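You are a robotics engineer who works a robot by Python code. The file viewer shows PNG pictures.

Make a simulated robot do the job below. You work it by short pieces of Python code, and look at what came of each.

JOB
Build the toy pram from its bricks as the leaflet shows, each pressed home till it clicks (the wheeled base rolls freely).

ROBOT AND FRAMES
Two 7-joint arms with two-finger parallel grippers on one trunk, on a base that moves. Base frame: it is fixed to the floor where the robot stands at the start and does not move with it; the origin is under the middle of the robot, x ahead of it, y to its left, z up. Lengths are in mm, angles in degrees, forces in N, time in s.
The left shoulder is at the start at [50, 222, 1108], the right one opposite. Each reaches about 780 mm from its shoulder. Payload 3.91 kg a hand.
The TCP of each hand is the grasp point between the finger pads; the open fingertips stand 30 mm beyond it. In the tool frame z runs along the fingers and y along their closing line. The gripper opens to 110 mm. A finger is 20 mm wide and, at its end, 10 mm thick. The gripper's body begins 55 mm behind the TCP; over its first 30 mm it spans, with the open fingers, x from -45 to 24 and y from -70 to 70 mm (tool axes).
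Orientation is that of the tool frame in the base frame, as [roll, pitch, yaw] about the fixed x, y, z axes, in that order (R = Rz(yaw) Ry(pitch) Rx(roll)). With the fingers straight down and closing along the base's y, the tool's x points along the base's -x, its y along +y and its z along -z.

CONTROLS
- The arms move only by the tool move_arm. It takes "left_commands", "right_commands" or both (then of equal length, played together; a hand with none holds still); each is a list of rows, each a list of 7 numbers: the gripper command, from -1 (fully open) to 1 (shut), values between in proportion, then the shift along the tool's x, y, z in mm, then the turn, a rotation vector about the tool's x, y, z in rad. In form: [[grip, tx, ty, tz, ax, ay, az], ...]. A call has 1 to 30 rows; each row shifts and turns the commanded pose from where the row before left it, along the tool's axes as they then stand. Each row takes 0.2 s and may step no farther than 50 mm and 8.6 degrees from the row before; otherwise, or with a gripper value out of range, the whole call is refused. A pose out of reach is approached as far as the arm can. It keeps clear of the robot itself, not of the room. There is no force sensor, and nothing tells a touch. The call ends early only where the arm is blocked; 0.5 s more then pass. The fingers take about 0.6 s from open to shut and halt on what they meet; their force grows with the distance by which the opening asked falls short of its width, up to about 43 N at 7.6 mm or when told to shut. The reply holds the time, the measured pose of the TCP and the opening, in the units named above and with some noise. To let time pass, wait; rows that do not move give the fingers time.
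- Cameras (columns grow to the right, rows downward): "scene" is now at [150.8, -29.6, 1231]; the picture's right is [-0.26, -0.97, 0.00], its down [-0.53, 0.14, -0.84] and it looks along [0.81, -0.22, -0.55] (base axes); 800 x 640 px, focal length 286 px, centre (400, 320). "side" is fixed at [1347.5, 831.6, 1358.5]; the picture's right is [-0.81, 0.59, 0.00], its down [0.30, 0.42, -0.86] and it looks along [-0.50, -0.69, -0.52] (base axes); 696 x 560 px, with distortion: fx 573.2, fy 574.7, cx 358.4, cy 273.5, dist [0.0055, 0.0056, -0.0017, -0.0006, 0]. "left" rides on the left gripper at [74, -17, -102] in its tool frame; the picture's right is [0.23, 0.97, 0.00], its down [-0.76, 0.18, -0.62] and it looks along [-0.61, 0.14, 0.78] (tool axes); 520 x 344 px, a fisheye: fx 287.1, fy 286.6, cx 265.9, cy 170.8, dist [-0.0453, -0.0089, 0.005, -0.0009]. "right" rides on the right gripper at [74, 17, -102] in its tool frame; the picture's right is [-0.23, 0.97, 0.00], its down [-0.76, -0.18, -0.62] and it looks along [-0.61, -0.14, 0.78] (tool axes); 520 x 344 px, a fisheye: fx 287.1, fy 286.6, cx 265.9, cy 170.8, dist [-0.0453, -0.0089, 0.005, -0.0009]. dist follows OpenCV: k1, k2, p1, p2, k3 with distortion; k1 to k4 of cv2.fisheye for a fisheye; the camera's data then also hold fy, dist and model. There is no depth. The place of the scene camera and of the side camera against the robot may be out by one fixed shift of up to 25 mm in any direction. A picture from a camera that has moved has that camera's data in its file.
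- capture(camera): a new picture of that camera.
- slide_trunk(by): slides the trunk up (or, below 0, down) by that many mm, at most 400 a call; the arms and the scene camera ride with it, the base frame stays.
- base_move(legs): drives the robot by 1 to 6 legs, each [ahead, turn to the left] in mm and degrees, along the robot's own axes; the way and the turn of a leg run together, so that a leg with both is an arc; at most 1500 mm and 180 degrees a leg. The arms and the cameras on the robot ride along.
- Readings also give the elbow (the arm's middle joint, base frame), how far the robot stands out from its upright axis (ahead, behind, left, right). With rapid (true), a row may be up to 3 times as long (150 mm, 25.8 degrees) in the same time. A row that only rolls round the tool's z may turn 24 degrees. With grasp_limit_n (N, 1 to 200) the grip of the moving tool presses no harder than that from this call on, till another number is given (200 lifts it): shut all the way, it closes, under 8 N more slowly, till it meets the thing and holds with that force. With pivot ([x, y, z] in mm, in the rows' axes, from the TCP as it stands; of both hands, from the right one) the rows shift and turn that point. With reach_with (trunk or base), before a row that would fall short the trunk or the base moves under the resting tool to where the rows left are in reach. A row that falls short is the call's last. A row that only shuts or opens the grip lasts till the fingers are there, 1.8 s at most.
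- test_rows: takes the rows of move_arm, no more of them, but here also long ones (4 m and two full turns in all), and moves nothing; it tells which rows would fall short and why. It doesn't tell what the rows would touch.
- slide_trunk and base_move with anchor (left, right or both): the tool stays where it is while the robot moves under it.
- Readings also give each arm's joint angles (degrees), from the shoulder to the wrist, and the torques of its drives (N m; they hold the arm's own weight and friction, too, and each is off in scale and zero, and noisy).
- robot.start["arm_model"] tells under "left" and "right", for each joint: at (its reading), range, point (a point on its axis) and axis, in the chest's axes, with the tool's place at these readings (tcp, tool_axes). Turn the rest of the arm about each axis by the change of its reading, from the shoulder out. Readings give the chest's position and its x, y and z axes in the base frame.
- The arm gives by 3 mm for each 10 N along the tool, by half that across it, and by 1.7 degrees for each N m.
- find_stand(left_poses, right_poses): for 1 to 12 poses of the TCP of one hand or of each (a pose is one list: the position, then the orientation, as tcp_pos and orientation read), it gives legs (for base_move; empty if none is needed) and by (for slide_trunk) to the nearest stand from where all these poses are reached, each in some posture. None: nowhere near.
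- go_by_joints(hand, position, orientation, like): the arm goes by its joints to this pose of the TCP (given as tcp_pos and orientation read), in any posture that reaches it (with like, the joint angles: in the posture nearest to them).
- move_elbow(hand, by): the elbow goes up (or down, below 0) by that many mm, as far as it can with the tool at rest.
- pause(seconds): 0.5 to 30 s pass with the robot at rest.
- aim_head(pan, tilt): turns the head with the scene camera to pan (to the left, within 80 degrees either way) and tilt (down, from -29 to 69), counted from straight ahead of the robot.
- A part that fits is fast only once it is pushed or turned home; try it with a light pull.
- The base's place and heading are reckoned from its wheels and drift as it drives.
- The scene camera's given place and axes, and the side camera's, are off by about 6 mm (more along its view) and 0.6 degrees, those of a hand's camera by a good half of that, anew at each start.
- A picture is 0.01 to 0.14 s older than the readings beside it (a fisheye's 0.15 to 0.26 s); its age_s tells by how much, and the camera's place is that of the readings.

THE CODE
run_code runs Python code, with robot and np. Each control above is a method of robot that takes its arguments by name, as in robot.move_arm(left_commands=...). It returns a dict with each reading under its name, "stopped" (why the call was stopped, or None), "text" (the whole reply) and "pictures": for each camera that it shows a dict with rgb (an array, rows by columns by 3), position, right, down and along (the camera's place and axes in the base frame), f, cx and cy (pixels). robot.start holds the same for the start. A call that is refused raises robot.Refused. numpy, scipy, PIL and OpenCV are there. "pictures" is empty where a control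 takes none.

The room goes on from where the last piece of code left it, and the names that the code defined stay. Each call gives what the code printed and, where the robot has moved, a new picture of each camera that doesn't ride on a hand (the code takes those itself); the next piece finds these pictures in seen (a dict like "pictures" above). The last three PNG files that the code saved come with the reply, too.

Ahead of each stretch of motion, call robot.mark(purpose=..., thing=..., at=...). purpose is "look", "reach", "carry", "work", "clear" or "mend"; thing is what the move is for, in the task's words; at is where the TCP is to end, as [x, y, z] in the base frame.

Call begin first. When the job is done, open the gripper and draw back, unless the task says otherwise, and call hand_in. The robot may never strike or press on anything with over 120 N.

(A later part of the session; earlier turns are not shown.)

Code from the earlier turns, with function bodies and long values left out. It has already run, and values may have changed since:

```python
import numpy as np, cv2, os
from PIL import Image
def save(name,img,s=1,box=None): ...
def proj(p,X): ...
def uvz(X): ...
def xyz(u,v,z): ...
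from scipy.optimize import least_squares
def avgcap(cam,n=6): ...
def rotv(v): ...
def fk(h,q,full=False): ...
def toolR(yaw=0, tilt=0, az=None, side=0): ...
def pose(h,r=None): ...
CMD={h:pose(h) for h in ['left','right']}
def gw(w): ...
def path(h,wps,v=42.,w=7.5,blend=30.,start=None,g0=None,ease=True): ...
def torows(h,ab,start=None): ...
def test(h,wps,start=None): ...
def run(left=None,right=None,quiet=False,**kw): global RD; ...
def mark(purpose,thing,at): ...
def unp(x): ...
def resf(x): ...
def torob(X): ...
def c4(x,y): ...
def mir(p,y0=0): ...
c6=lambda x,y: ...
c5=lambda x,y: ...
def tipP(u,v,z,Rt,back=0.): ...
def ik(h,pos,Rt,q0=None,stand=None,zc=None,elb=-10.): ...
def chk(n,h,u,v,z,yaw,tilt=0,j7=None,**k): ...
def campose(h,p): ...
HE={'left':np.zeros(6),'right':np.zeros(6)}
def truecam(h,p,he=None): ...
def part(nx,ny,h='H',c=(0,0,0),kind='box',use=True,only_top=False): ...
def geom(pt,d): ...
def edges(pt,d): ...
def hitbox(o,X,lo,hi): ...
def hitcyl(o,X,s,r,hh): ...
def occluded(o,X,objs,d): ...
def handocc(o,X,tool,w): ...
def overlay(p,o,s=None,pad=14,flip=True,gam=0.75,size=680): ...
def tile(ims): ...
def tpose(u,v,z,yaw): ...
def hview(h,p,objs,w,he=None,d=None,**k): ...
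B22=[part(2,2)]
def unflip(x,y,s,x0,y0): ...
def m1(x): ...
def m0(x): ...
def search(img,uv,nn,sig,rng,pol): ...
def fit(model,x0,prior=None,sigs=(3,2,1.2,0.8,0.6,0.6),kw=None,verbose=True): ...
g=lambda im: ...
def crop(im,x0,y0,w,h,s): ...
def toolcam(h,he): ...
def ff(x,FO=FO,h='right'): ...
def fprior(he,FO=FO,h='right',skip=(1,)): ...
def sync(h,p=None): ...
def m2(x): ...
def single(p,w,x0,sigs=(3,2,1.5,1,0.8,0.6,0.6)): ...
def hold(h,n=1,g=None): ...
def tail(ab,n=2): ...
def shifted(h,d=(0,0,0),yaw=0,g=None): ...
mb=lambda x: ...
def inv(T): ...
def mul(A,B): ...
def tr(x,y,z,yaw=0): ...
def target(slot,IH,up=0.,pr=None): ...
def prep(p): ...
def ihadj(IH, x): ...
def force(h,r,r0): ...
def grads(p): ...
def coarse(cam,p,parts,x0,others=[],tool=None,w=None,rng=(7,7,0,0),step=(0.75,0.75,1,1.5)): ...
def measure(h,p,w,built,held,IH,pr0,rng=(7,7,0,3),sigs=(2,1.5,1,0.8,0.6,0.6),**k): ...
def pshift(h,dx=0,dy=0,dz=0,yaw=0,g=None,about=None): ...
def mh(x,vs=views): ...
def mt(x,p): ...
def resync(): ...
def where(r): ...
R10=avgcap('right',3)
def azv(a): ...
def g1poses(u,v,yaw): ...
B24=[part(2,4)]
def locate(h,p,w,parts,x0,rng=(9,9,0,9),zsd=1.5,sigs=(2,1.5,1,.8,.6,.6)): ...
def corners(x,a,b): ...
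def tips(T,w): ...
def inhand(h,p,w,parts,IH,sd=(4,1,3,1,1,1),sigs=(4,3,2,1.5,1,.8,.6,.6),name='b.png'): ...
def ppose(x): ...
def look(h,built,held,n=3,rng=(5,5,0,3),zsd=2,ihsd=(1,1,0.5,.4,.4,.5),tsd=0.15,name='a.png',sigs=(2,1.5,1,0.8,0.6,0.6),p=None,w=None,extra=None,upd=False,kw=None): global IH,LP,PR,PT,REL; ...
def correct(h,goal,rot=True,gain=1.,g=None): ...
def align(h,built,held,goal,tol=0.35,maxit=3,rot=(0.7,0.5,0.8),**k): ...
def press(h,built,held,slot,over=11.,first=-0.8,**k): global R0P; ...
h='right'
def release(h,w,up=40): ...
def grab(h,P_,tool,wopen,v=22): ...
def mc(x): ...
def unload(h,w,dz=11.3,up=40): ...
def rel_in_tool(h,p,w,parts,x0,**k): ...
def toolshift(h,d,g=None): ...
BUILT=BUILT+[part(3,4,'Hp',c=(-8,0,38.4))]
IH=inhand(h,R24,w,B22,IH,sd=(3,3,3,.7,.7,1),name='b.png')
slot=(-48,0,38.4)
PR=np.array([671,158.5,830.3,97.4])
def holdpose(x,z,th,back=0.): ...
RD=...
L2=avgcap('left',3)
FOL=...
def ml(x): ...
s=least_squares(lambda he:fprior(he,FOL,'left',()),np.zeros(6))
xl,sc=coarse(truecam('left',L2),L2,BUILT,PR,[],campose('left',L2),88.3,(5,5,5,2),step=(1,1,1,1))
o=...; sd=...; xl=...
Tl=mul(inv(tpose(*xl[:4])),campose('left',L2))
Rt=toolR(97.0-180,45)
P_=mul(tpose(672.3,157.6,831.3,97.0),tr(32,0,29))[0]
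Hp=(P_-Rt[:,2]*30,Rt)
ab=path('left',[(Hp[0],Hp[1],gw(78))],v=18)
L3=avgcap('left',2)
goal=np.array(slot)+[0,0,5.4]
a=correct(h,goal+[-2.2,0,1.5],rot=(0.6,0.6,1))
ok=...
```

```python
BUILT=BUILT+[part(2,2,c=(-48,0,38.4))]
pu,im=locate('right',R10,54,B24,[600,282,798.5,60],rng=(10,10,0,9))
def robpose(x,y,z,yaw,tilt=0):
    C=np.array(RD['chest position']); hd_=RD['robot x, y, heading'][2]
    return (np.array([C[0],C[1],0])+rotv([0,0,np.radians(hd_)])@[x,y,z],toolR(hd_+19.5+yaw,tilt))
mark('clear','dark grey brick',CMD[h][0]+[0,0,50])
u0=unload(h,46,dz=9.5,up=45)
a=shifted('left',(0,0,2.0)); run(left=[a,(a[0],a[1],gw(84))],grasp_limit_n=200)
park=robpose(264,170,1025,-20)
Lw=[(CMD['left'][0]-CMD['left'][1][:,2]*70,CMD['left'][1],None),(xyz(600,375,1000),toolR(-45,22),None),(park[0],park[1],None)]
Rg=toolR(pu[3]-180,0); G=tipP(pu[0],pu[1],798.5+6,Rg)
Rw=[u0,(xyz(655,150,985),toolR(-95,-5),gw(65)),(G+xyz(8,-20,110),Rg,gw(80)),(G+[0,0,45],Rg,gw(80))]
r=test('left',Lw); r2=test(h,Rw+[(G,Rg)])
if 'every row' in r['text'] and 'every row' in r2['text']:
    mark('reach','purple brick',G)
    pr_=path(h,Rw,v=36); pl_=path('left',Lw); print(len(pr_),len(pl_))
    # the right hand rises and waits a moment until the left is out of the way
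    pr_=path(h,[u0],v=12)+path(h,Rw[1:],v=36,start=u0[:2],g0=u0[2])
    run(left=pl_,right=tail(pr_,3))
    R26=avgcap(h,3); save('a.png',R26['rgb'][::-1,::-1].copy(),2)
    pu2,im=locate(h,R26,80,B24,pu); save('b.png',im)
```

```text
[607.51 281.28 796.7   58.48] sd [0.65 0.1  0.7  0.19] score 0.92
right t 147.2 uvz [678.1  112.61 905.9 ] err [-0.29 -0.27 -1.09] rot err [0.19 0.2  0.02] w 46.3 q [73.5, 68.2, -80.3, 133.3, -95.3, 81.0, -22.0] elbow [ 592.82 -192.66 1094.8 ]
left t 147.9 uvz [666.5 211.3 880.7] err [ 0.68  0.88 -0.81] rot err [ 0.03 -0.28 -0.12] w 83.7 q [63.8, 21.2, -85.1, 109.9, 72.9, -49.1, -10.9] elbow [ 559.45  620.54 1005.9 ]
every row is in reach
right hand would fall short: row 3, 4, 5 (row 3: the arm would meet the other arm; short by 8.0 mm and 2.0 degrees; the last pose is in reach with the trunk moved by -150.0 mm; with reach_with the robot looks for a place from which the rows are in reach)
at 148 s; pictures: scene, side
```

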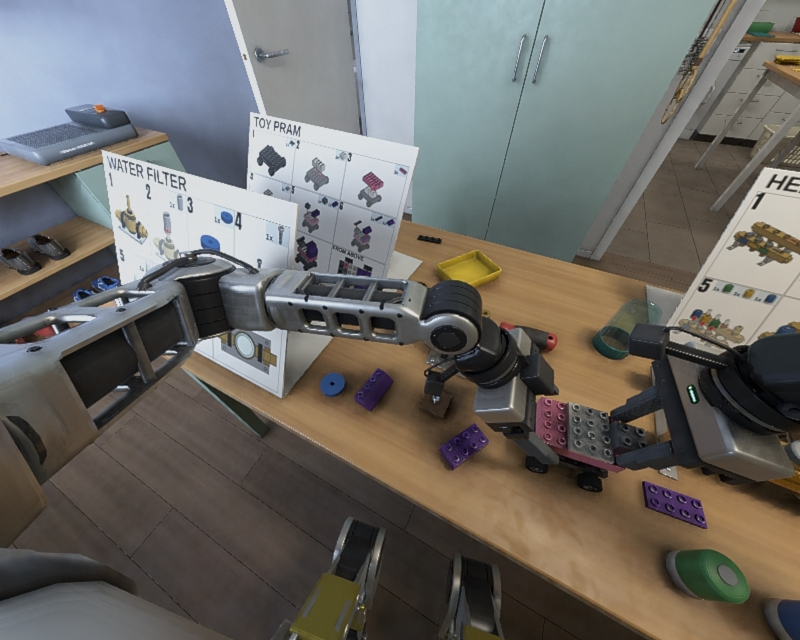

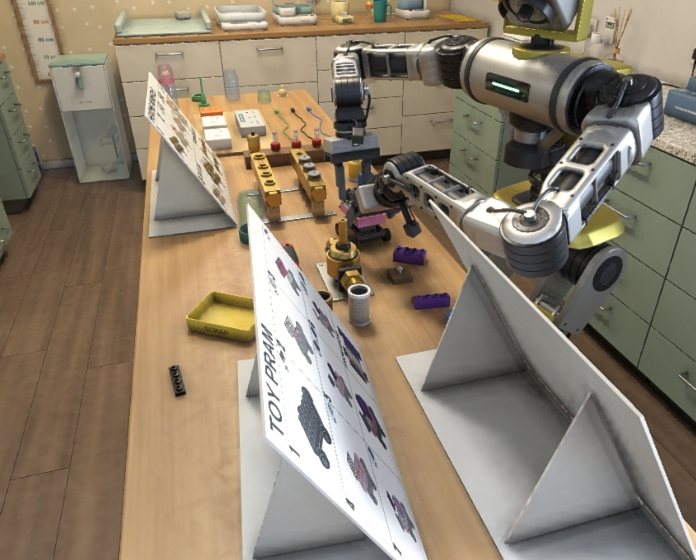

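```python
def test2(L_,R_):
    n=max(len(L_),len(R_)); L_=L_+[L_[-1]]*(n-len(L_)); R_=R_+[R_[-1]]*(n-len(R_))
    k=max(1,int(np.ceil(n/30))); idx=list(range(n-1,-1,-k))[::-1]
    r=robot.test_rows(left_commands=torows('left',[L_[i] for i in idx]),right_commands=torows('right',[R_[i] for i in idx])); print(n,r['text']); return 'every row' in r['text']
pl_=path('left',Lw); pr_=path(h,[u0],v=12)+path(h,Rw[1:],v=36,start=u0[:2],g0=u0[2])
print(len(pl_),len(pr_))
if test2(pl_,pr_+[(G,Rg,0)]):
    mark('reach','purple brick',G)
    run(left=pl_,right=tail(pr_,3))
    R26=avgcap(h,3); save('a.png',R26['rgb'][::-1,::-1].copy(),2)
    pu2,im=locate(h,R26,80,B24,[pu[0],pu[1],798.3,pu[3]]); save('b.png',im)
```

```text
15 15
16 every row is in reach
left t 151.6 uvz [ 545.6   472.11 1024.  ] err [-1.    1.24 -1.  ] rot err [ 0.27 -0.24  0.1 ] w 83.7 q [93.9, 53.7, -72.2, 140.8, 107.6, -101.4, 69.0] elbow [ 464.01  742.37 1149.6 ]
right t 151.6 uvz [607.23 282.5  879.4 ] err [-0.28  1.22 -0.1 ] rot err [0.18 0.48 0.02] w 79.5 q [77.5, 22.0, -92.4, 123.7, -103.2, 90.3, 55.3] elbow [ 705.83   11.26 1072.8 ]
[606.5  282.18 796.1   58.59] sd [0.07 0.07 0.19 0.09] score 0.87
at 152 s; pictures: scene, side, a.png, b.png
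```

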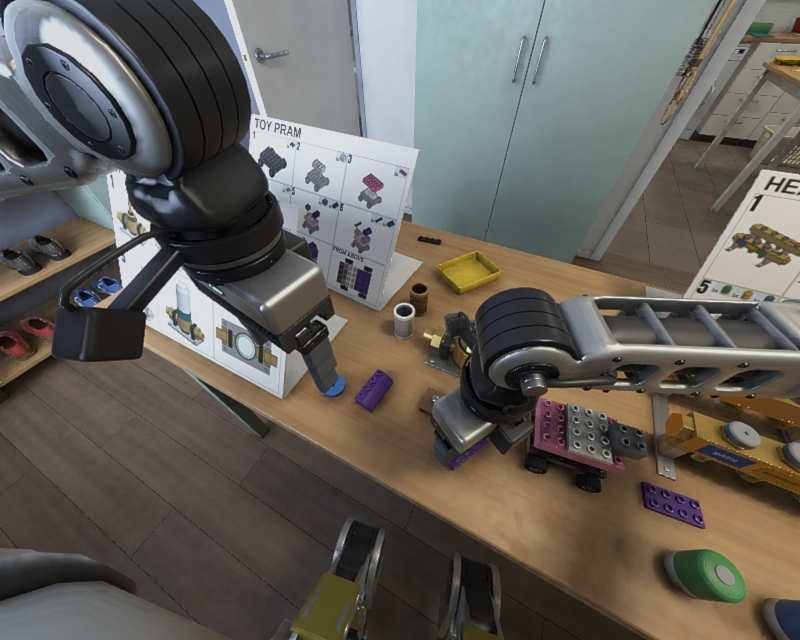

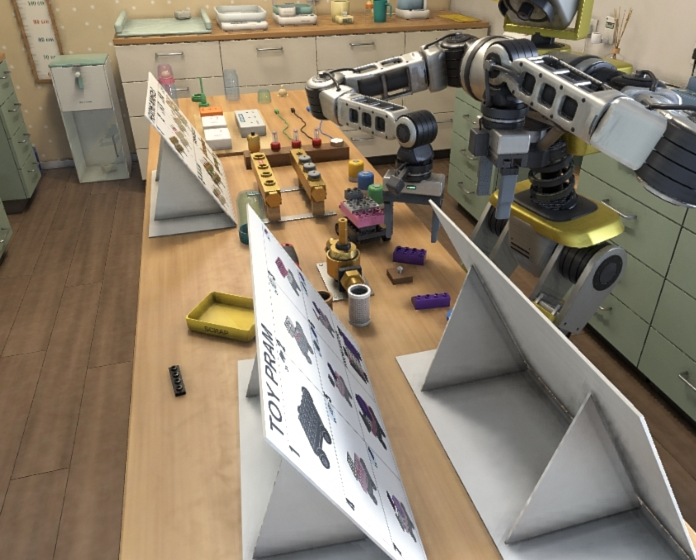

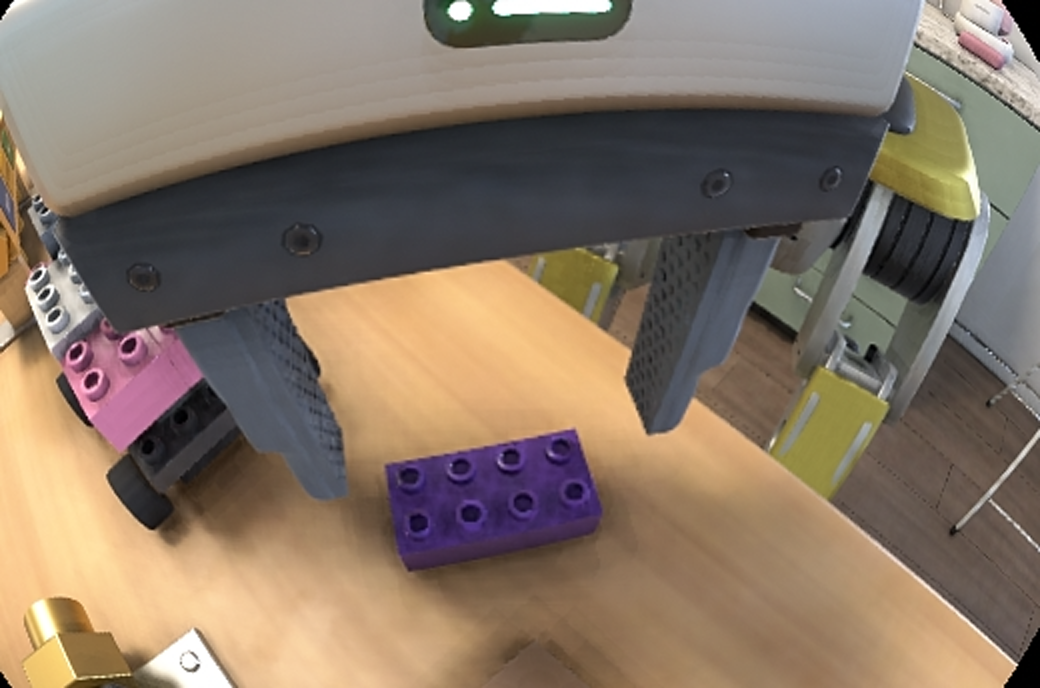

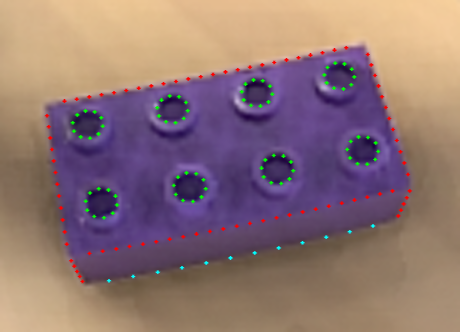

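```python
sync(h,R26)
Rg=toolR(pu2[3]-180,0); G=tipP(pu2[0],pu2[1],pu2[2]+7,Rg)-Rg[:,0]*2.0
IH=grab(h,tpose(*pu2),(G,Rg),80); w=RD['right_grip_width']
R27=avgcap(h,2); IH=inhand(h,R27,w,B24,IH,sd=(3,3,3,.7,.7,1),name='b.png')
slot=(32,0,38.4); PR[2]=830.
T=target((36,0,38.4),IH,25)
Rw=[(CMD[h][0]+xyz(0,0,90),CMD[h][1],None),(T[0]+[0,0,8],T[1],None),(T[0],T[1],None)]
r=test(h,Rw+[target(slot,IH,-12)])
if 'every row' in r['text'] and 61<w<65:
    mark('carry','purple brick',target(slot,IH)[0])
    run(right=tail(path(h,Rw,v=32,blend=20),3)); look(h,BUILT,B24,upd=True,rng=(7,7,0,3),ihsd=(1,1,1,.7,.7,.7))
```

```text
right settled [604.97 281.69 877.96] off [-2.54  0.41 -1.54] [0.16 0.44 0.08]
right t 153.7 uvz [608.89 281.71 833.  ] err [ 3.43  1.24 -0.1 ] rot err [-0.1  -0.17  0.01] w 62.6 q [73.0, 22.0, -97.5, 120.9, -110.8, 86.7, 54.0] elbow [ 700.69    6.89 1050.1 ]
 pts 174 wrms px 0.33
adj [-1.39  0.09  0.68  0.4  -0.55 -0.04] sd [0.1  0.08 0.13 0.23 0.16 0.14] pos [ 0.61 -0.09 36.32]
every row is in reach
right t 156.4 uvz [668.64 194.77 929.9 ] err [ 2.32 -0.22  0.18] rot err [-0.3  -0.34 -0.14] w 62.6 q [84.4, 42.5, -86.2, 128.2, -93.9, 93.6, -0.2] elbow [ 684.4   -88.52 1110.7 ]
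 pts 419 wrms px 0.36
 score 0.77 pram [670.27 157.78 828.9   97.43   0.07   0.01] sd [0.1  0.09 0.11 0.08]
 hand adj [ 0.05 -0.01  0.17  0.04  0.23 -0.05] sd [0.1  0.07 0.12] ih [ 0.66 -0.08 36.15] 
 REL [35.49 -0.43 64.25 -0.33  0.57  0.03]
at 156 s; pictures: scene, side, b.png, a.png
```

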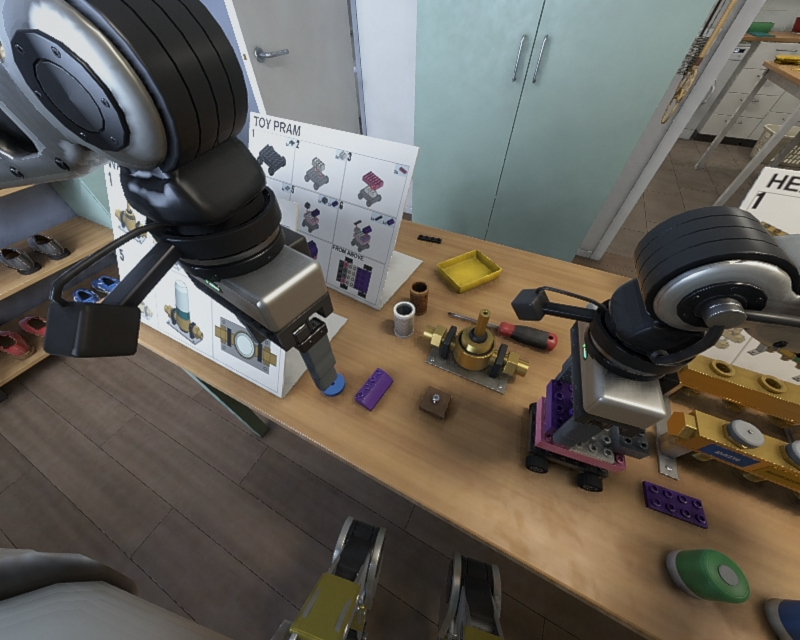

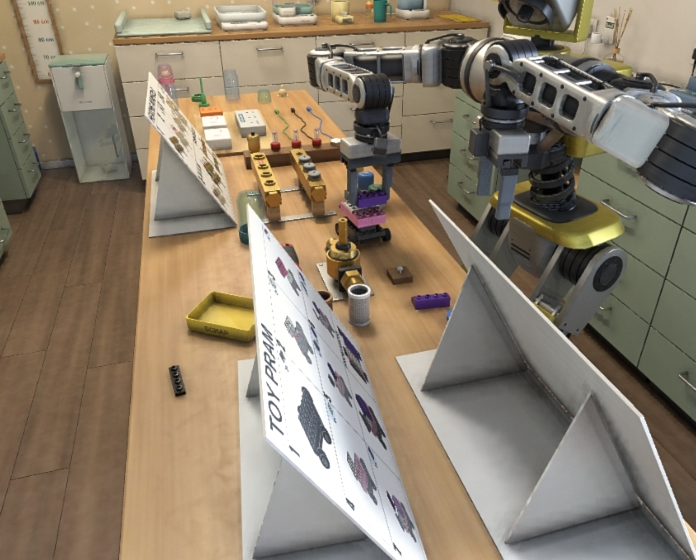

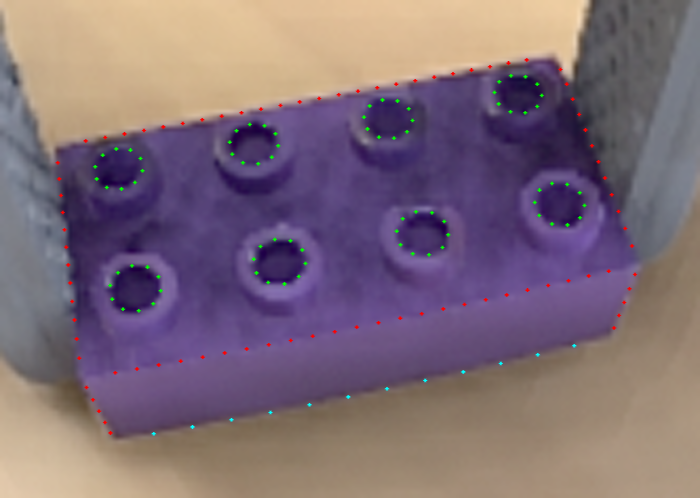

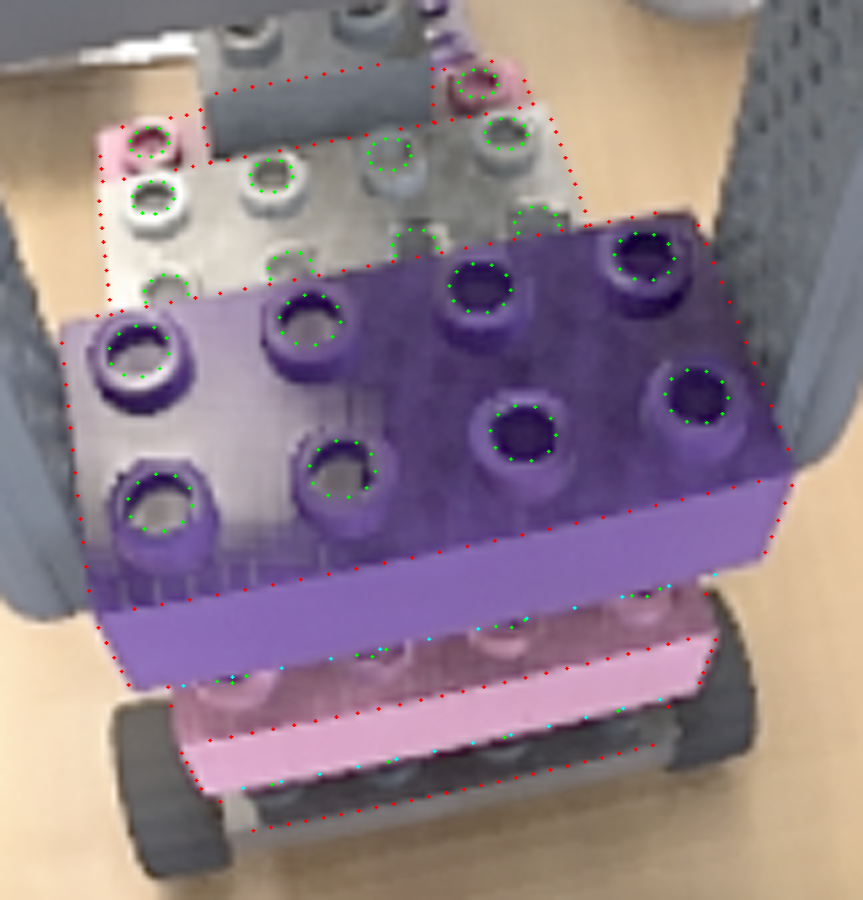

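```python
goal=np.array(slot)+[0,0,5.4]
a=correct(h,goal+[2.2,0,1.5],rot=(0.7,0.7,1))
run(right=tail(path(h,[a],v=10),3)); look(h,BUILT,B24,upd=True)
ok=align(h,BUILT,B24,goal+[0.1,0,0],maxit=3,tol=0.45); print(ok)
if ok:
    mark('work','purple brick',target(slot,IH)[0])
    ok=press(h,BUILT,B24,slot,over=11,ihsd=(1,1,0.7,.4,1,.5),tsd=0.6); print(ok)
```

```text
right t 157.9 uvz [666.54 193.49 911.7 ] err [0.31 0.08 0.94] rot err [-0.4  -0.38 -0.11] w 62.6 q [82.1, 43.0, -87.7, 128.0, -97.0, 91.6, -0.8] elbow [ 679.37  -91.36 1097.2 ]
 pts 356 wrms px 0.33
 score 0.76 pram [671.76 158.75 830.91  97.57  -0.12   0.02] sd [0.11 0.09 0.12 0.1 ]
 hand adj [-0.03 -0.03  0.07 -0.04  0.17  0.07] sd [0.09 0.07 0.12] ih [ 0.63 -0.05 36.08] 
 REL [34.88 -0.47 45.35  0.07  0.33 -0.05]
right t 158.8 uvz [668.81 190.69 909.8 ] err [2.69 0.2  0.59] rot err [-0.08 -0.29 -0.26] w 62.6 q [81.8, 43.9, -87.6, 128.3, -97.0, 91.1, -1.5] elbow [ 676.24  -98.41 1093.7 ]
 pts 356 wrms px 0.34
 score 0.80 pram [671.26 158.26 829.18  97.62  -0.13  -0.06] sd [0.14 0.09 0.12 0.11]
 hand adj [ 0.17 -0.01  0.13 -0.04 -0.21  0.  ] sd [0.09 0.07 0.12] ih [ 0.8  -0.03 35.95] 
 REL [33.   -0.28 44.88  0.1  -0.17 -0.06]
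right t 159.7 uvz [667.35 189.11 909.4 ] err [ 1.44 -0.5   1.27] rot err [ 0.   -0.21 -0.31] w 62.6 q [81.7, 44.2, -87.7, 128.5, -97.2, 91.0, -1.5] elbow [ 676.12  -98.98 1098.7 ]
 pts 346 wrms px 0.34
 score 0.87 pram [669.87 158.82 830.33  97.6   -0.09  -0.06] sd [0.12 0.08 0.12 0.1 ]
 hand adj [ 0.06 -0.03  0.07 -0.09 -0.06  0.02] sd [0.09 0.07 0.12] ih [ 0.7  -0.02 36.01] 
 REL [31.46  0.3  43.54  0.07 -0.07 -0.15]
right t 160.6 uvz [668.74 190.88 910.2 ] err [2.65 0.57 1.8 ] rot err [ 0.03 -0.16 -0.42] w 62.6 q [81.8, 43.9, -87.6, 128.3, -97.1, 91.1, -1.5] elbow [ 680.84  -99.43 1099.1 ]
 pts 356 wrms px 0.34
 score 0.89 pram [671.07 157.34 830.16  97.46  -0.06  -0.14] sd [0.11 0.09 0.13 0.1 ]
 hand adj [ 0.16 -0.01  0.11 -0.02 -0.22  0.  ] sd [0.1  0.07 0.12] ih [ 0.79 -0.04 35.97] 
 REL [32.99 -0.24 44.75  0.05 -0.17 -0.01]
False
at 161 s; pictures: scene, side, a.png
```

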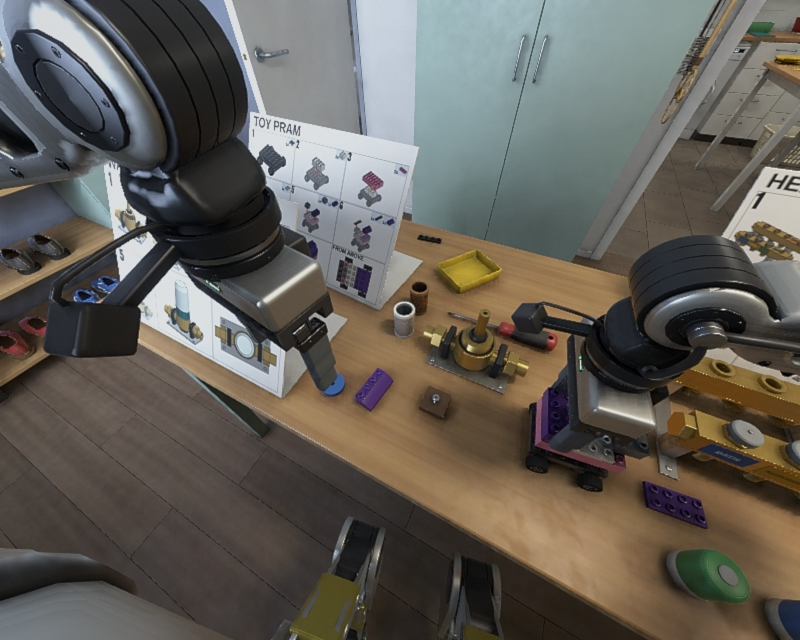

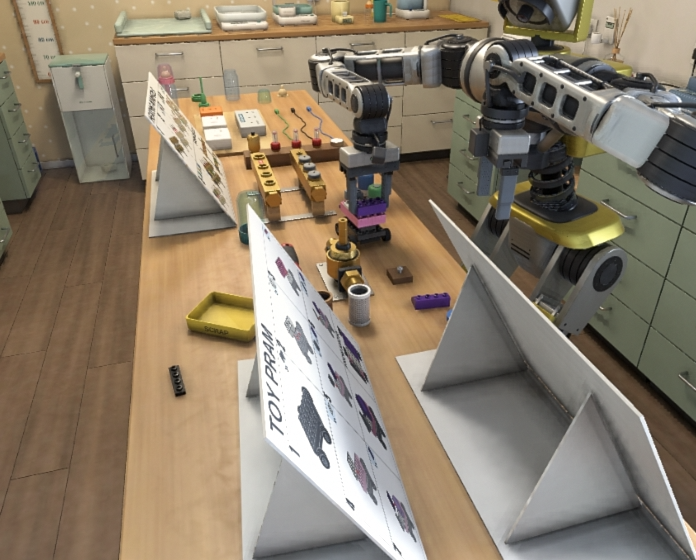

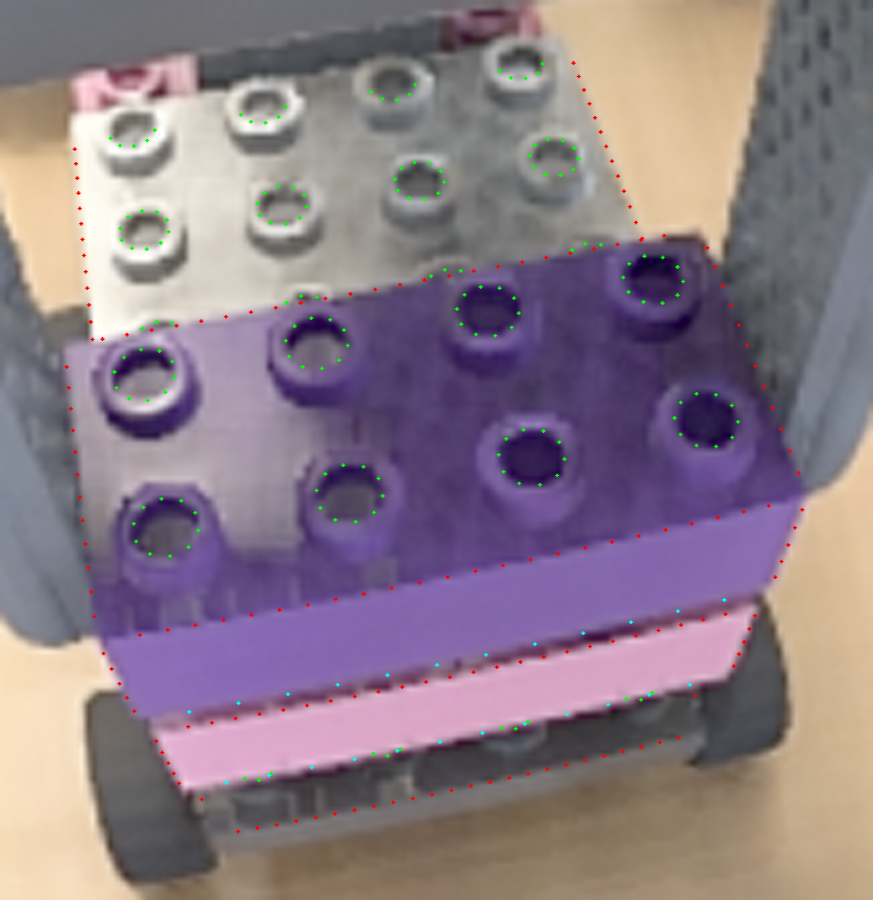

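```python
h='right'
look(h,BUILT,B24,n=6,ihsd=(1,1,0.7,.4,1,.5),tsd=0.6)
print(IH, slot, CMD[h], pose(h))
Image.fromarray(cv2.resize(LP['rgb'],None,fx=2,fy=2,interpolation=cv2.INTER_CUBIC)).save('b.png')
```

```text
pts 356 wrms px 0.33
 score 0.80 pram [671.59 157.45 830.27  97.66  -0.81  -0.13] sd [0.2  0.1  0.14 0.13]
 hand adj [ 0.16 -0.03  0.08 -0.07 -0.25  0.02] sd [0.1  0.07 0.13] ih [ 0.79 -0.02 36.  ] 
 REL [32.94 -0.43 44.63  0.75 -0.21 -0.19]
(array([ 0.63, -0.05, 36.08]), array([[ 1.  ,  0.  , -0.  ],
       [ 0.  , -1.  ,  0.01],
       [-0.  , -0.01, -1.  ]])) (32, 0, 38.4) (array([691.41, -42.95, 908.4 ]), array([[ 0.2 ,  0.98,  0.01],
       [ 0.98, -0.2 , -0.  ],
       [-0.  ,  0.01, -1.  ]])) (array([694.1, -43.3, 910.2]), array([[ 0.21,  0.98,  0.01],
       [ 0.98, -0.21, -0.  ],
       [-0.  ,  0.01, -1.  ]]))
at 161 s; pictures: a.png, b.png
```

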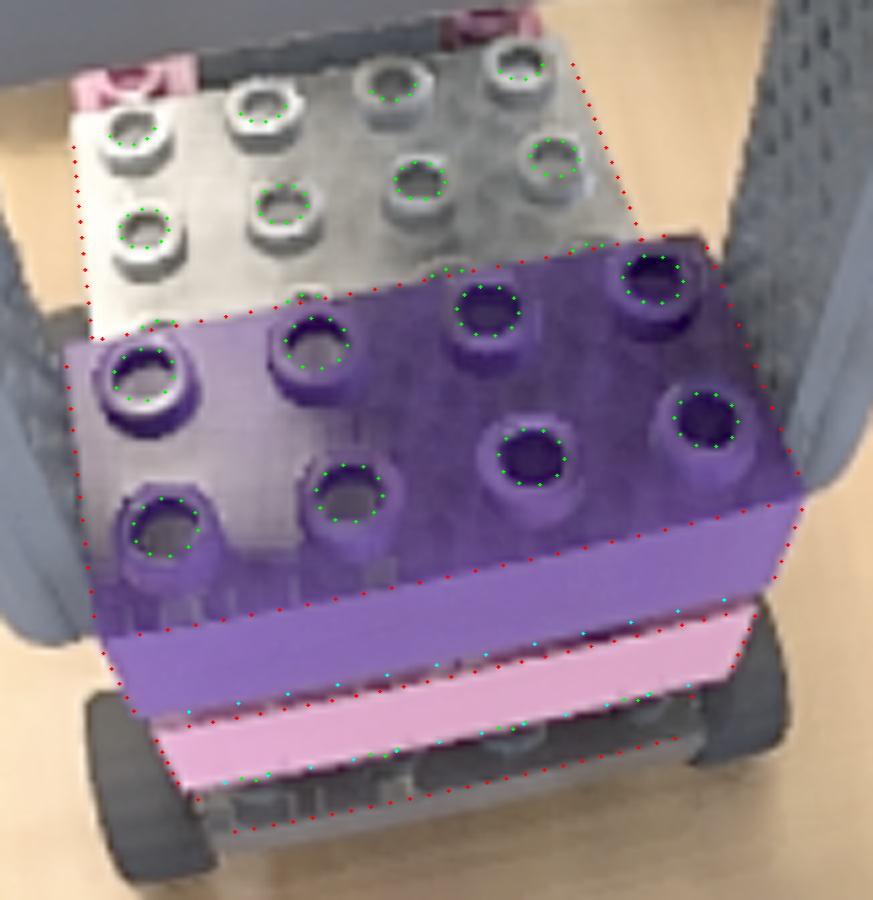

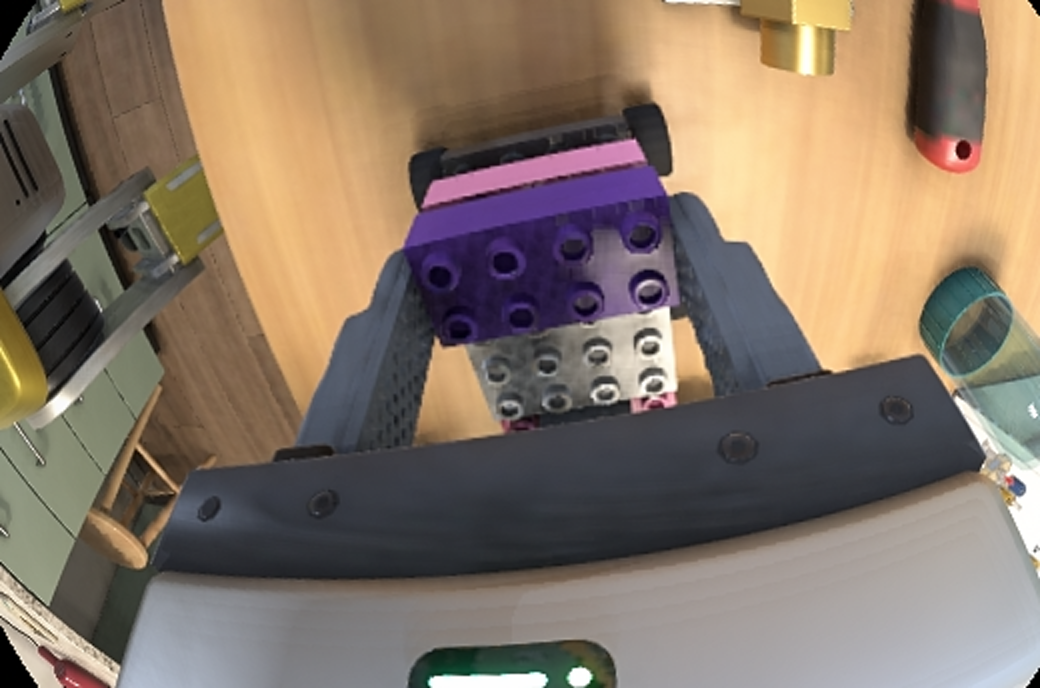

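```python
mark('work','purple brick',CMD[h][0]+[0,0,-6])
R0P=RD
a=pshift(h,-0.55,0.3,-1.4)
r=run(right=[a]*4); look(h,BUILT,B24,n=4,ihsd=(1,1,0.7,.4,1,.5),tsd=0.6)
```

```text
right t 161.5 uvz [668.32 189.67 909.  ] err [ 2.45 -0.05  2.  ] rot err [ 0.03 -0.16 -0.42] w 62.6 q [81.6, 44.1, -87.8, 128.3, -97.4, 90.9, -1.7] elbow [ 677.28  -99.85 1099.5 ]
 pts 348 wrms px 0.32
 score 0.87 pram [670.19 158.2  831.87  97.58  -0.07  -0.27] sd [0.14 0.08 0.11 0.12]
 hand adj [ 0.15 -0.02  0.08 -0.07 -0.24  0.02] sd [0.1  0.07 0.13] ih [ 0.78 -0.02 36.  ] 
 REL [31.94 -0.64 42.54  0.04 -0.15 -0.13]
at 162 s; pictures: scene, side, a.png
```

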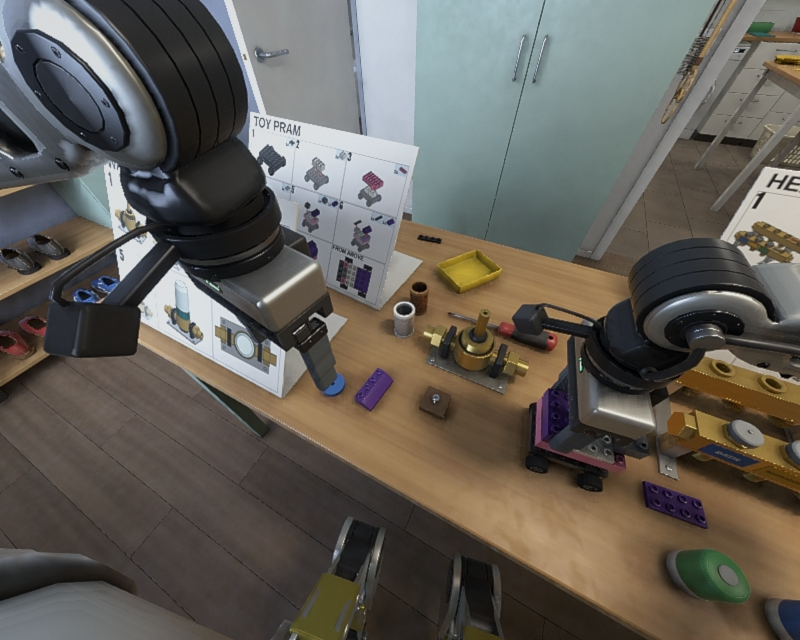

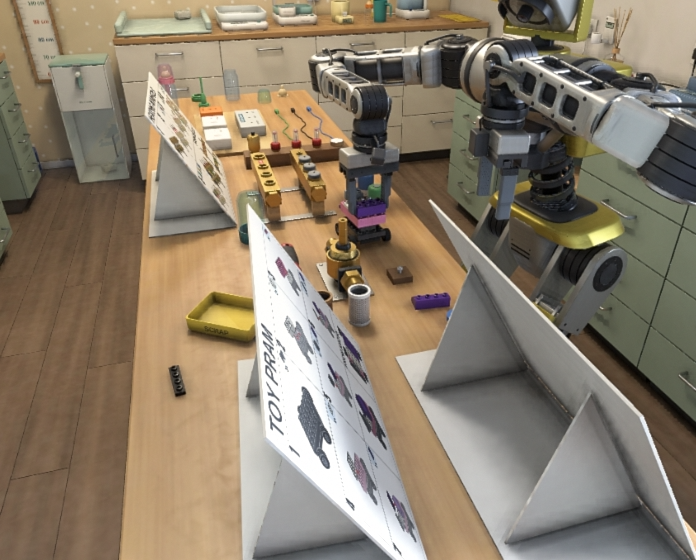

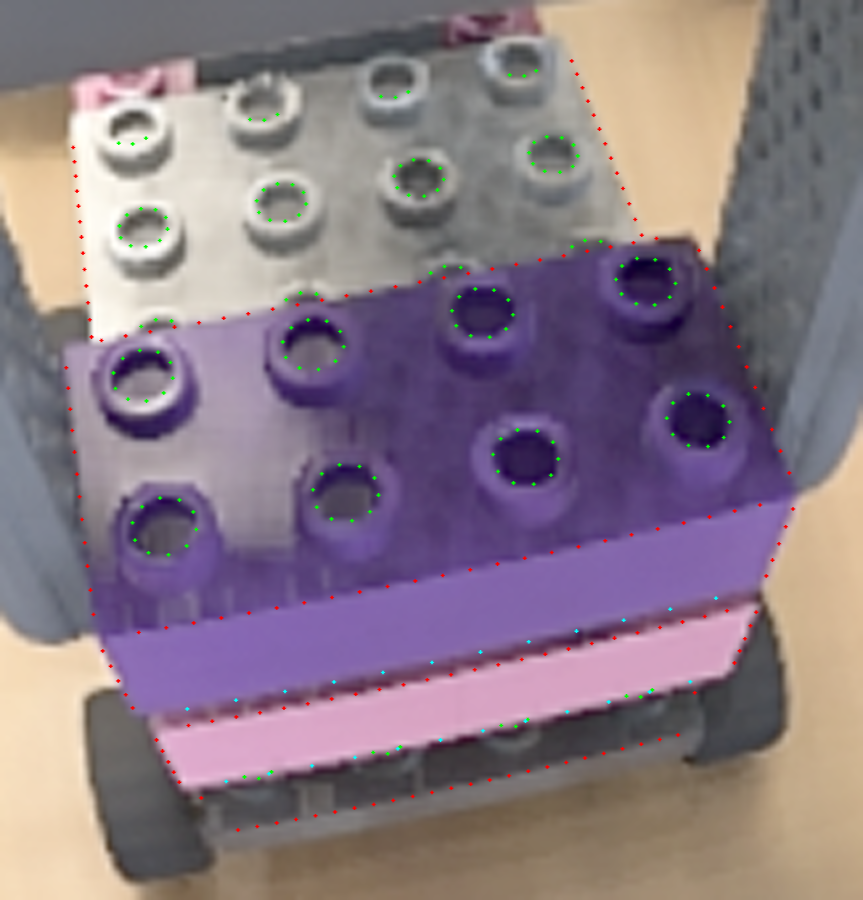

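```python
REL[1]=-0.45; REL[0]=32.1; REL[2]=43.0
ok=press(h,BUILT,B24,slot,over=11,ihsd=(1,1,0.7,.4,1,.5),tsd=0.6); print(ok)
```

```text
right t 162.4 uvz [666.79 190.4  906.8 ] err [1.35 0.84 5.2 ] rot err [-0.23 -0.5   0.1 ] w 62.6 q [81.4, 43.7, -88.1, 128.4, -98.0, 91.1, -1.7] elbow [ 676.31  -97.11 1095.  ]
F [ 0.07 -0.33 -6.41]
 pts 348 wrms px 0.35
 score 0.76 pram [672.33 159.21 830.33  98.09  -0.1   -0.18] sd [0.16 0.09 0.11 0.11]
 hand adj [ 0.04  0.01 -0.01 -0.02 -0.1  -0.02] sd [0.09 0.07 0.12] ih [ 0.67 -0.06 36.09] 
 REL [31.72  0.03 40.86 -0.16  0.37 -0.12]
right t 163.7 uvz [666.94 190.88 904.6 ] err [ 1.5   1.31 14.  ] rot err [ 0.08 -0.55  0.2 ] w 62.6 q [80.8, 44.0, -88.2, 128.4, -98.9, 90.5, -2.0] elbow [ 676.42  -97.71 1093.1 ]
F [  1.45   2.   -28.79]
 pts 342 wrms px 0.33
 score 0.81 pram [670.94 159.   830.7   98.12   0.14  -0.05] sd [0.14 0.09 0.12 0.12]
 hand adj [ 0.13  0.02  0.1   0.06 -0.16 -0.04] sd [0.13 0.07 0.14] ih [ 0.76 -0.07 35.98] 
 REL [31.89  0.11 38.02 -0.53 -0.12 -0.02]
True
at 164 s; pictures: scene, side, a.png
```

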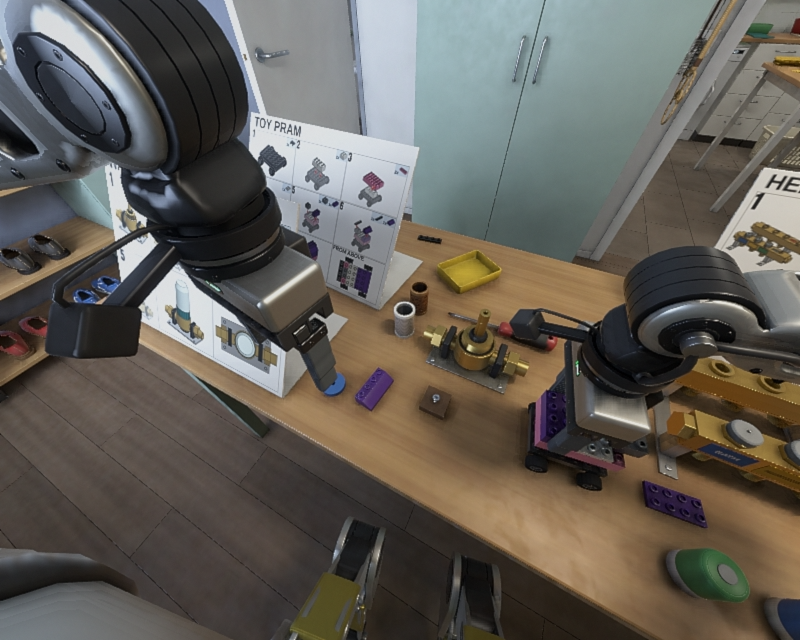

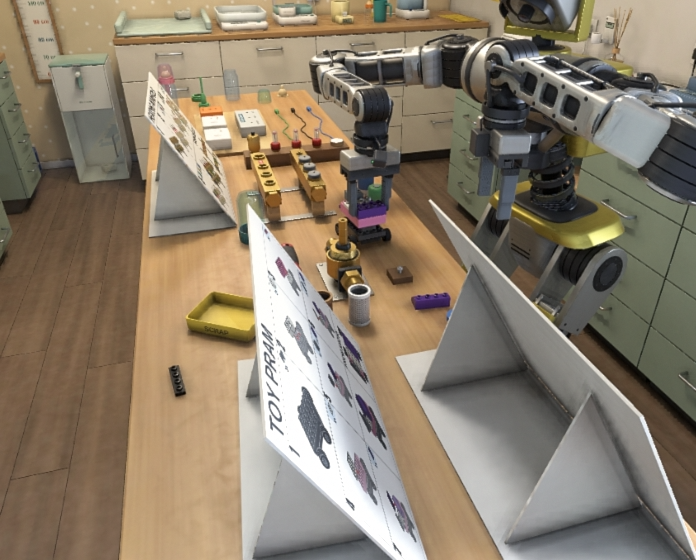

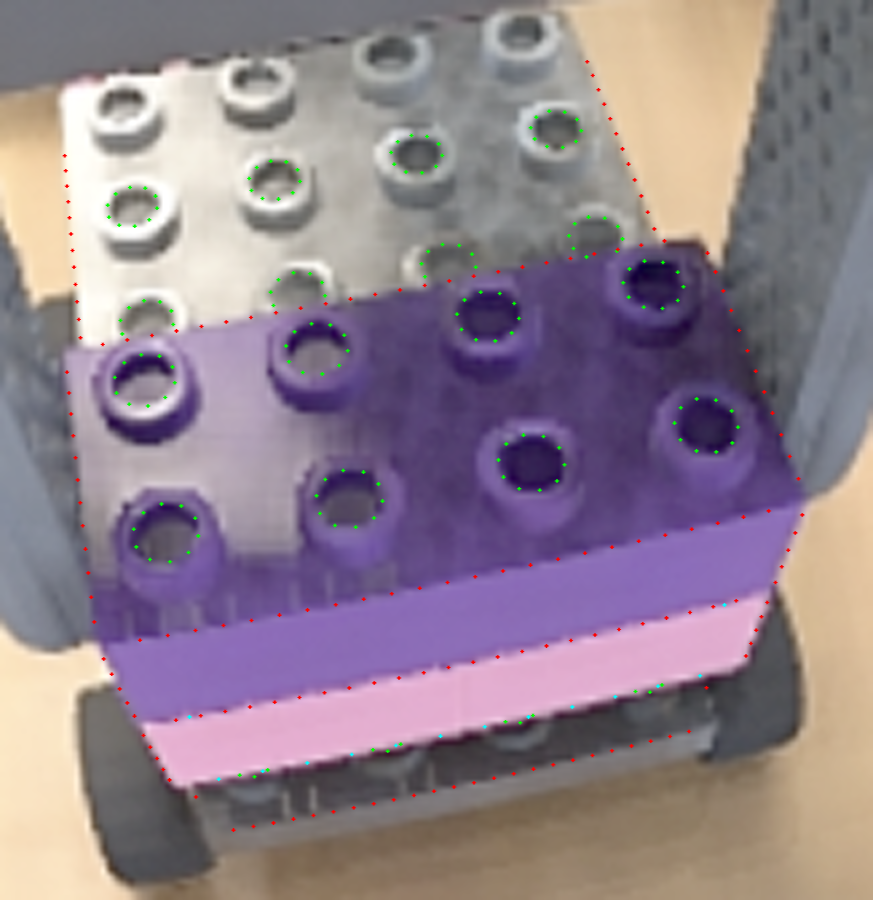

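```python
ps=avgcap('side',4); pc=avgcap('scene',4)
im=ps['rgb'].copy()
def armpts(h,r):
    pts=fk(h,r[h+'_joint angles'],True)[2]; return np.array(r['chest position'])+pts@np.array(r['chest axes'])
s=4; box=(290,10,696,260); big=cv2.resize(im[box[1]:box[3],box[0]:box[2]],None,fx=3,fy=3,interpolation=cv2.INTER_CUBIC)
for hh in ('left','right'):
    X=armpts(hh,RD); print(hh,uvz(X).round(), np.linalg.norm(X-ps['position'],axis=1).round())
    for q in proj(ps,X): cv2.circle(big,(int((q[0]-box[0])*3),int((q[1]-box[1])*3)),4,(255,0,0),-1)
Image.fromarray(big).save('a.png')
def segd(P_,a,b):
    t=np.clip(((P_-a)@(b-a))/((b-a)@(b-a)),0,1); return np.linalg.norm(P_-(a+t[:,None]*(b-a)),axis=1)
LE=np.array([[787,527,800]])+np.linspace(0,1,60)[:,None]*np.array([[149,-10,263]])
LT=np.array([[936,517,1063]])+np.linspace(0,1,30)[:,None]*np.array([[15,200,0]])
LEAF=np.vstack([LE,LT])
for st in [(380,470,12),(380,490,12),(380,515,12),(380,540,12)]:
  for zc in (1000,1060,1130):
    for tl in (-10,-14,-20):
        Rt=toolR(-173,tl); q,e,bad,pts=ik('right',tipP(1067,532,800,Rt),Rt,q0=[100,60,-80,30,-80,90,-90],stand=st,zc=zc)
        print(st,zc,tl,q.round(),'err %.1f'%e,bad,'d %.0f'%np.linalg.norm(pts[5]-pts[1]),'el',pts[3].round(),'wr',pts[5].round(),'clear %.0f'%segd(LEAF,pts[4],pts[5]).min())
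```

```text
left [[ 338.  416. 1130.]
 [ 324.  479. 1130.]
 [ 361.  560. 1135.]
 [ 462.  742. 1155.]
 [ 501.  659. 1178.]
 [ 544.  472. 1213.]
 [ 544.  472. 1158.]] [1073. 1034.  950.  751.  778.  896.  906.]
right [[ 403.  107. 1130.]
 [ 416.   44. 1130.]
 [ 491.   -4. 1120.]
 [ 676.  -98. 1094.]
 [ 686.   -4. 1092.]
 [ 665.  190. 1094.]
 [ 666.  190. 1039.]] [1292. 1342. 1357. 1394. 1303. 1125. 1139.]
(380, 470, 12) 1000 -10 [  91.  -10.  -79.    8. -105.   81.   23.] err 22.9 [] d 587 el [ 744.  391. 1007.] wr [1005.  516. 1015.] clear 49
(380, 470, 12) 1000 -14 [  91.  -10.  -80.    8. -105.   78.   23.] err 10.8 [] d 587 el [ 743.  394. 1006.] wr [1003.  520. 1012.] clear 45
(380, 470, 12) 1000 -20 [  88.   -2.  -78.   27. -112.   77.   34.] err 0.0 [] d 579 el [760. 352. 993.] wr [ 992.  523. 1007.] clear 52
(380, 470, 12) 1060 -10 [ 86. -10. -90.   8. -96.  74.  23.] err 24.2 [] d 587 el [ 744.  391. 1038.] wr [1004.  515. 1017.] clear 46
(380, 470, 12) 1060 -14 [ 85. -10. -89.   8. -99.  72.  24.] err 12.3 [] d 587 el [ 742.  393. 1036.] wr [1001.  519. 1013.] clear 43
(380, 470, 12) 1060 -20 [  82.   -3.  -78.   24. -115.   71.   34.] err 0.0 [] d 581 el [ 755.  359. 1023.] wr [ 992.  523. 1007.] clear 48
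(380, 470, 12) 1130 -10 [  80.  -10. -107.    8.  -80.   66.   24.] err 32.0 [] d 587 el [ 740.  389. 1074.] wr [ 996.  511. 1020.] clear 42
(380, 470, 12) 1130 -14 [ 79. -10. -95.   8. -94.  64.  25.] err 20.6 [] d 587 el [ 738.  391. 1072.] wr [ 993.  515. 1015.] clear 40
(380, 470, 12) 1130 -20 [  77.  -11.  -82.    8. -111.   60.   27.] err 4.2 [] d 587 el [ 736.  394. 1068.] wr [ 988.  521. 1007.] clear 36
(380, 490, 12) 1000 -10 [ 91.  -8. -85.   8. -98.  81.  21.] err 15.8 [] d 587 el [ 748.  403. 1008.] wr [1012.  520. 1015.] clear 46
(380, 490, 12) 1000 -14 [  91.   -8.  -82.    8. -102.   78.   22.] err 3.6 [] d 587 el [ 747.  405. 1007.] wr [1010.  524. 1013.] clear 43
(380, 490, 12) 1000 -20 [  88.    4.  -82.   35. -109.   77.   37.] err 0.0 [] d 570 el [767. 342. 993.] wr [ 992.  523. 1007.] clear 54
(380, 490, 12) 1060 -10 [ 85.  -8. -86.   8. -99.  75.  21.] err 17.1 [] d 587 el [ 747.  403. 1038.] wr [1011.  519. 1017.] clear 43
(380, 490, 12) 1060 -14 [ 85.  -8. -88.   8. -98.  72.  22.] err 5.1 [] d 587 el [ 746.  405. 1036.] wr [1009.  523. 1013.] clear 40
(380, 490, 12) 1060 -20 [  82.    3.  -83.   33. -112.   71.   37.] err 0.0 [] d 573 el [ 764.  347. 1023.] wr [ 992.  523. 1007.] clear 51
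(380, 490, 12) 1130 -10 [  80.   -8. -101.    8.  -86.   67.   22.] err 25.0 [] d 587 el [ 743.  401. 1074.] wr [1003.  516. 1019.] clear 40
(380, 490, 12) 1130 -14 [ 79.  -8. -94.   8. -95.  64.  23.] err 13.4 [] d 587 el [ 742.  403. 1071.] wr [1000.  519. 1015.] clear 37
(380, 490, 12) 1130 -20 [  75.   -3.  -77.   21. -118.   63.   31.] err 0.0 [] d 583 el [ 750.  375. 1059.] wr [ 992.  523. 1007.] clear 41
(380, 515, 12) 1000 -10 [  91.   -6.  -80.    8. -103.   82.   19.] err 7.7 [] d 587 el [ 752.  418. 1008.] wr [1021.  524. 1016.] clear 43
(380, 515, 12) 1000 -14 [  88.    1.  -76.   24. -110.   82.   27.] err 0.0 [] d 581 el [764. 382. 997.] wr [1014.  526. 1013.] clear 53
(380, 515, 12) 1000 -20 [  88.   10.  -83.   43. -108.   77.   38.] err 0.0 [] d 560 el [772. 337. 993.] wr [ 992.  523. 1007.] clear 55
(380, 515, 12) 1060 -10 [ 85.  -6. -86.   8. -98.  76.  19.] err 8.8 [] d 587 el [ 752.  418. 1038.] wr [1019.  523. 1017.] clear 40
(380, 515, 12) 1060 -14 [  83.   -0.  -75.   21. -113.   76.   26.] err 0.0 [] d 583 el [ 760.  388. 1027.] wr [1014.  526. 1013.] clear 48
(380, 515, 12) 1060 -20 [  83.   10.  -84.   41. -110.   71.   39.] err 0.0 [] d 563 el [ 769.  340. 1023.] wr [ 992.  523. 1007.] clear 52
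(380, 515, 12) 1130 -10 [ 79.  -6. -96.   8. -91.  68.  20.] err 16.8 [] d 587 el [ 747.  416. 1073.] wr [1011.  520. 1018.] clear 36
(380, 515, 12) 1130 -14 [  78.   -6.  -84.    8. -103.   65.   20.] err 5.1 [] d 587 el [ 746.  417. 1071.] wr [1009.  523. 1014.] clear 34
(380, 515, 12) 1130 -20 [  76.    6.  -84.   32. -113.   64.   36.] err 0.0 [] d 573 el [ 760.  359. 1058.] wr [ 992.  523. 1007.] clear 46
(380, 540, 12) 1000 -10 [  90.   -4.  -71.    8. -112.   83.   16.] err 0.3 [] d 587 el [ 757.  431. 1008.] wr [1029.  527. 1017.] clear 39
(380, 540, 12) 1000 -14 [  89.    9.  -81.   33. -105.   82.   30.] err 0.0 [] d 573 el [771. 371. 997.] wr [1014.  526. 1013.] clear 56
(380, 540, 12) 1000 -20 [  88.   15.  -84.   48. -107.   77.   39.] err 0.0 [] d 551 el [773. 335. 993.] wr [ 992.  523. 1007.] clear 56
(380, 540, 12) 1060 -10 [  84.   -4.  -71.    8. -112.   77.   16.] err 1.4 [] d 587 el [ 756.  431. 1038.] wr [1028.  527. 1017.] clear 36
(380, 540, 12) 1060 -14 [  83.    8.  -82.   32. -107.   76.   30.] err 0.0 [] d 574 el [ 769.  374. 1027.] wr [1014.  526. 1013.] clear 52
(380, 540, 12) 1060 -20 [  82.   15.  -85.   47. -110.   71.   39.] err 0.0 [] d 553 el [ 771.  338. 1023.] wr [ 992.  523. 1007.] clear 53
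(380, 540, 12) 1130 -10 [  78.   -3.  -83.    8. -102.   69.   17.] err 9.4 [] d 587 el [ 751.  430. 1073.] wr [1019.  524. 1018.] clear 33
(380, 540, 12) 1130 -14 [  76.    2.  -73.   19. -115.   69.   23.] err 0.0 [] d 584 el [ 757.  404. 1062.] wr [1014.  526. 1013.] clear 40
(380, 540, 12) 1130 -20 [  76.   11.  -85.   40. -113.   64.   37.] err 0.0 [] d 565 el [ 764.  354. 1058.] wr [ 992.  523. 1007.] clear 47
at 164 s; pictures: a.png
```

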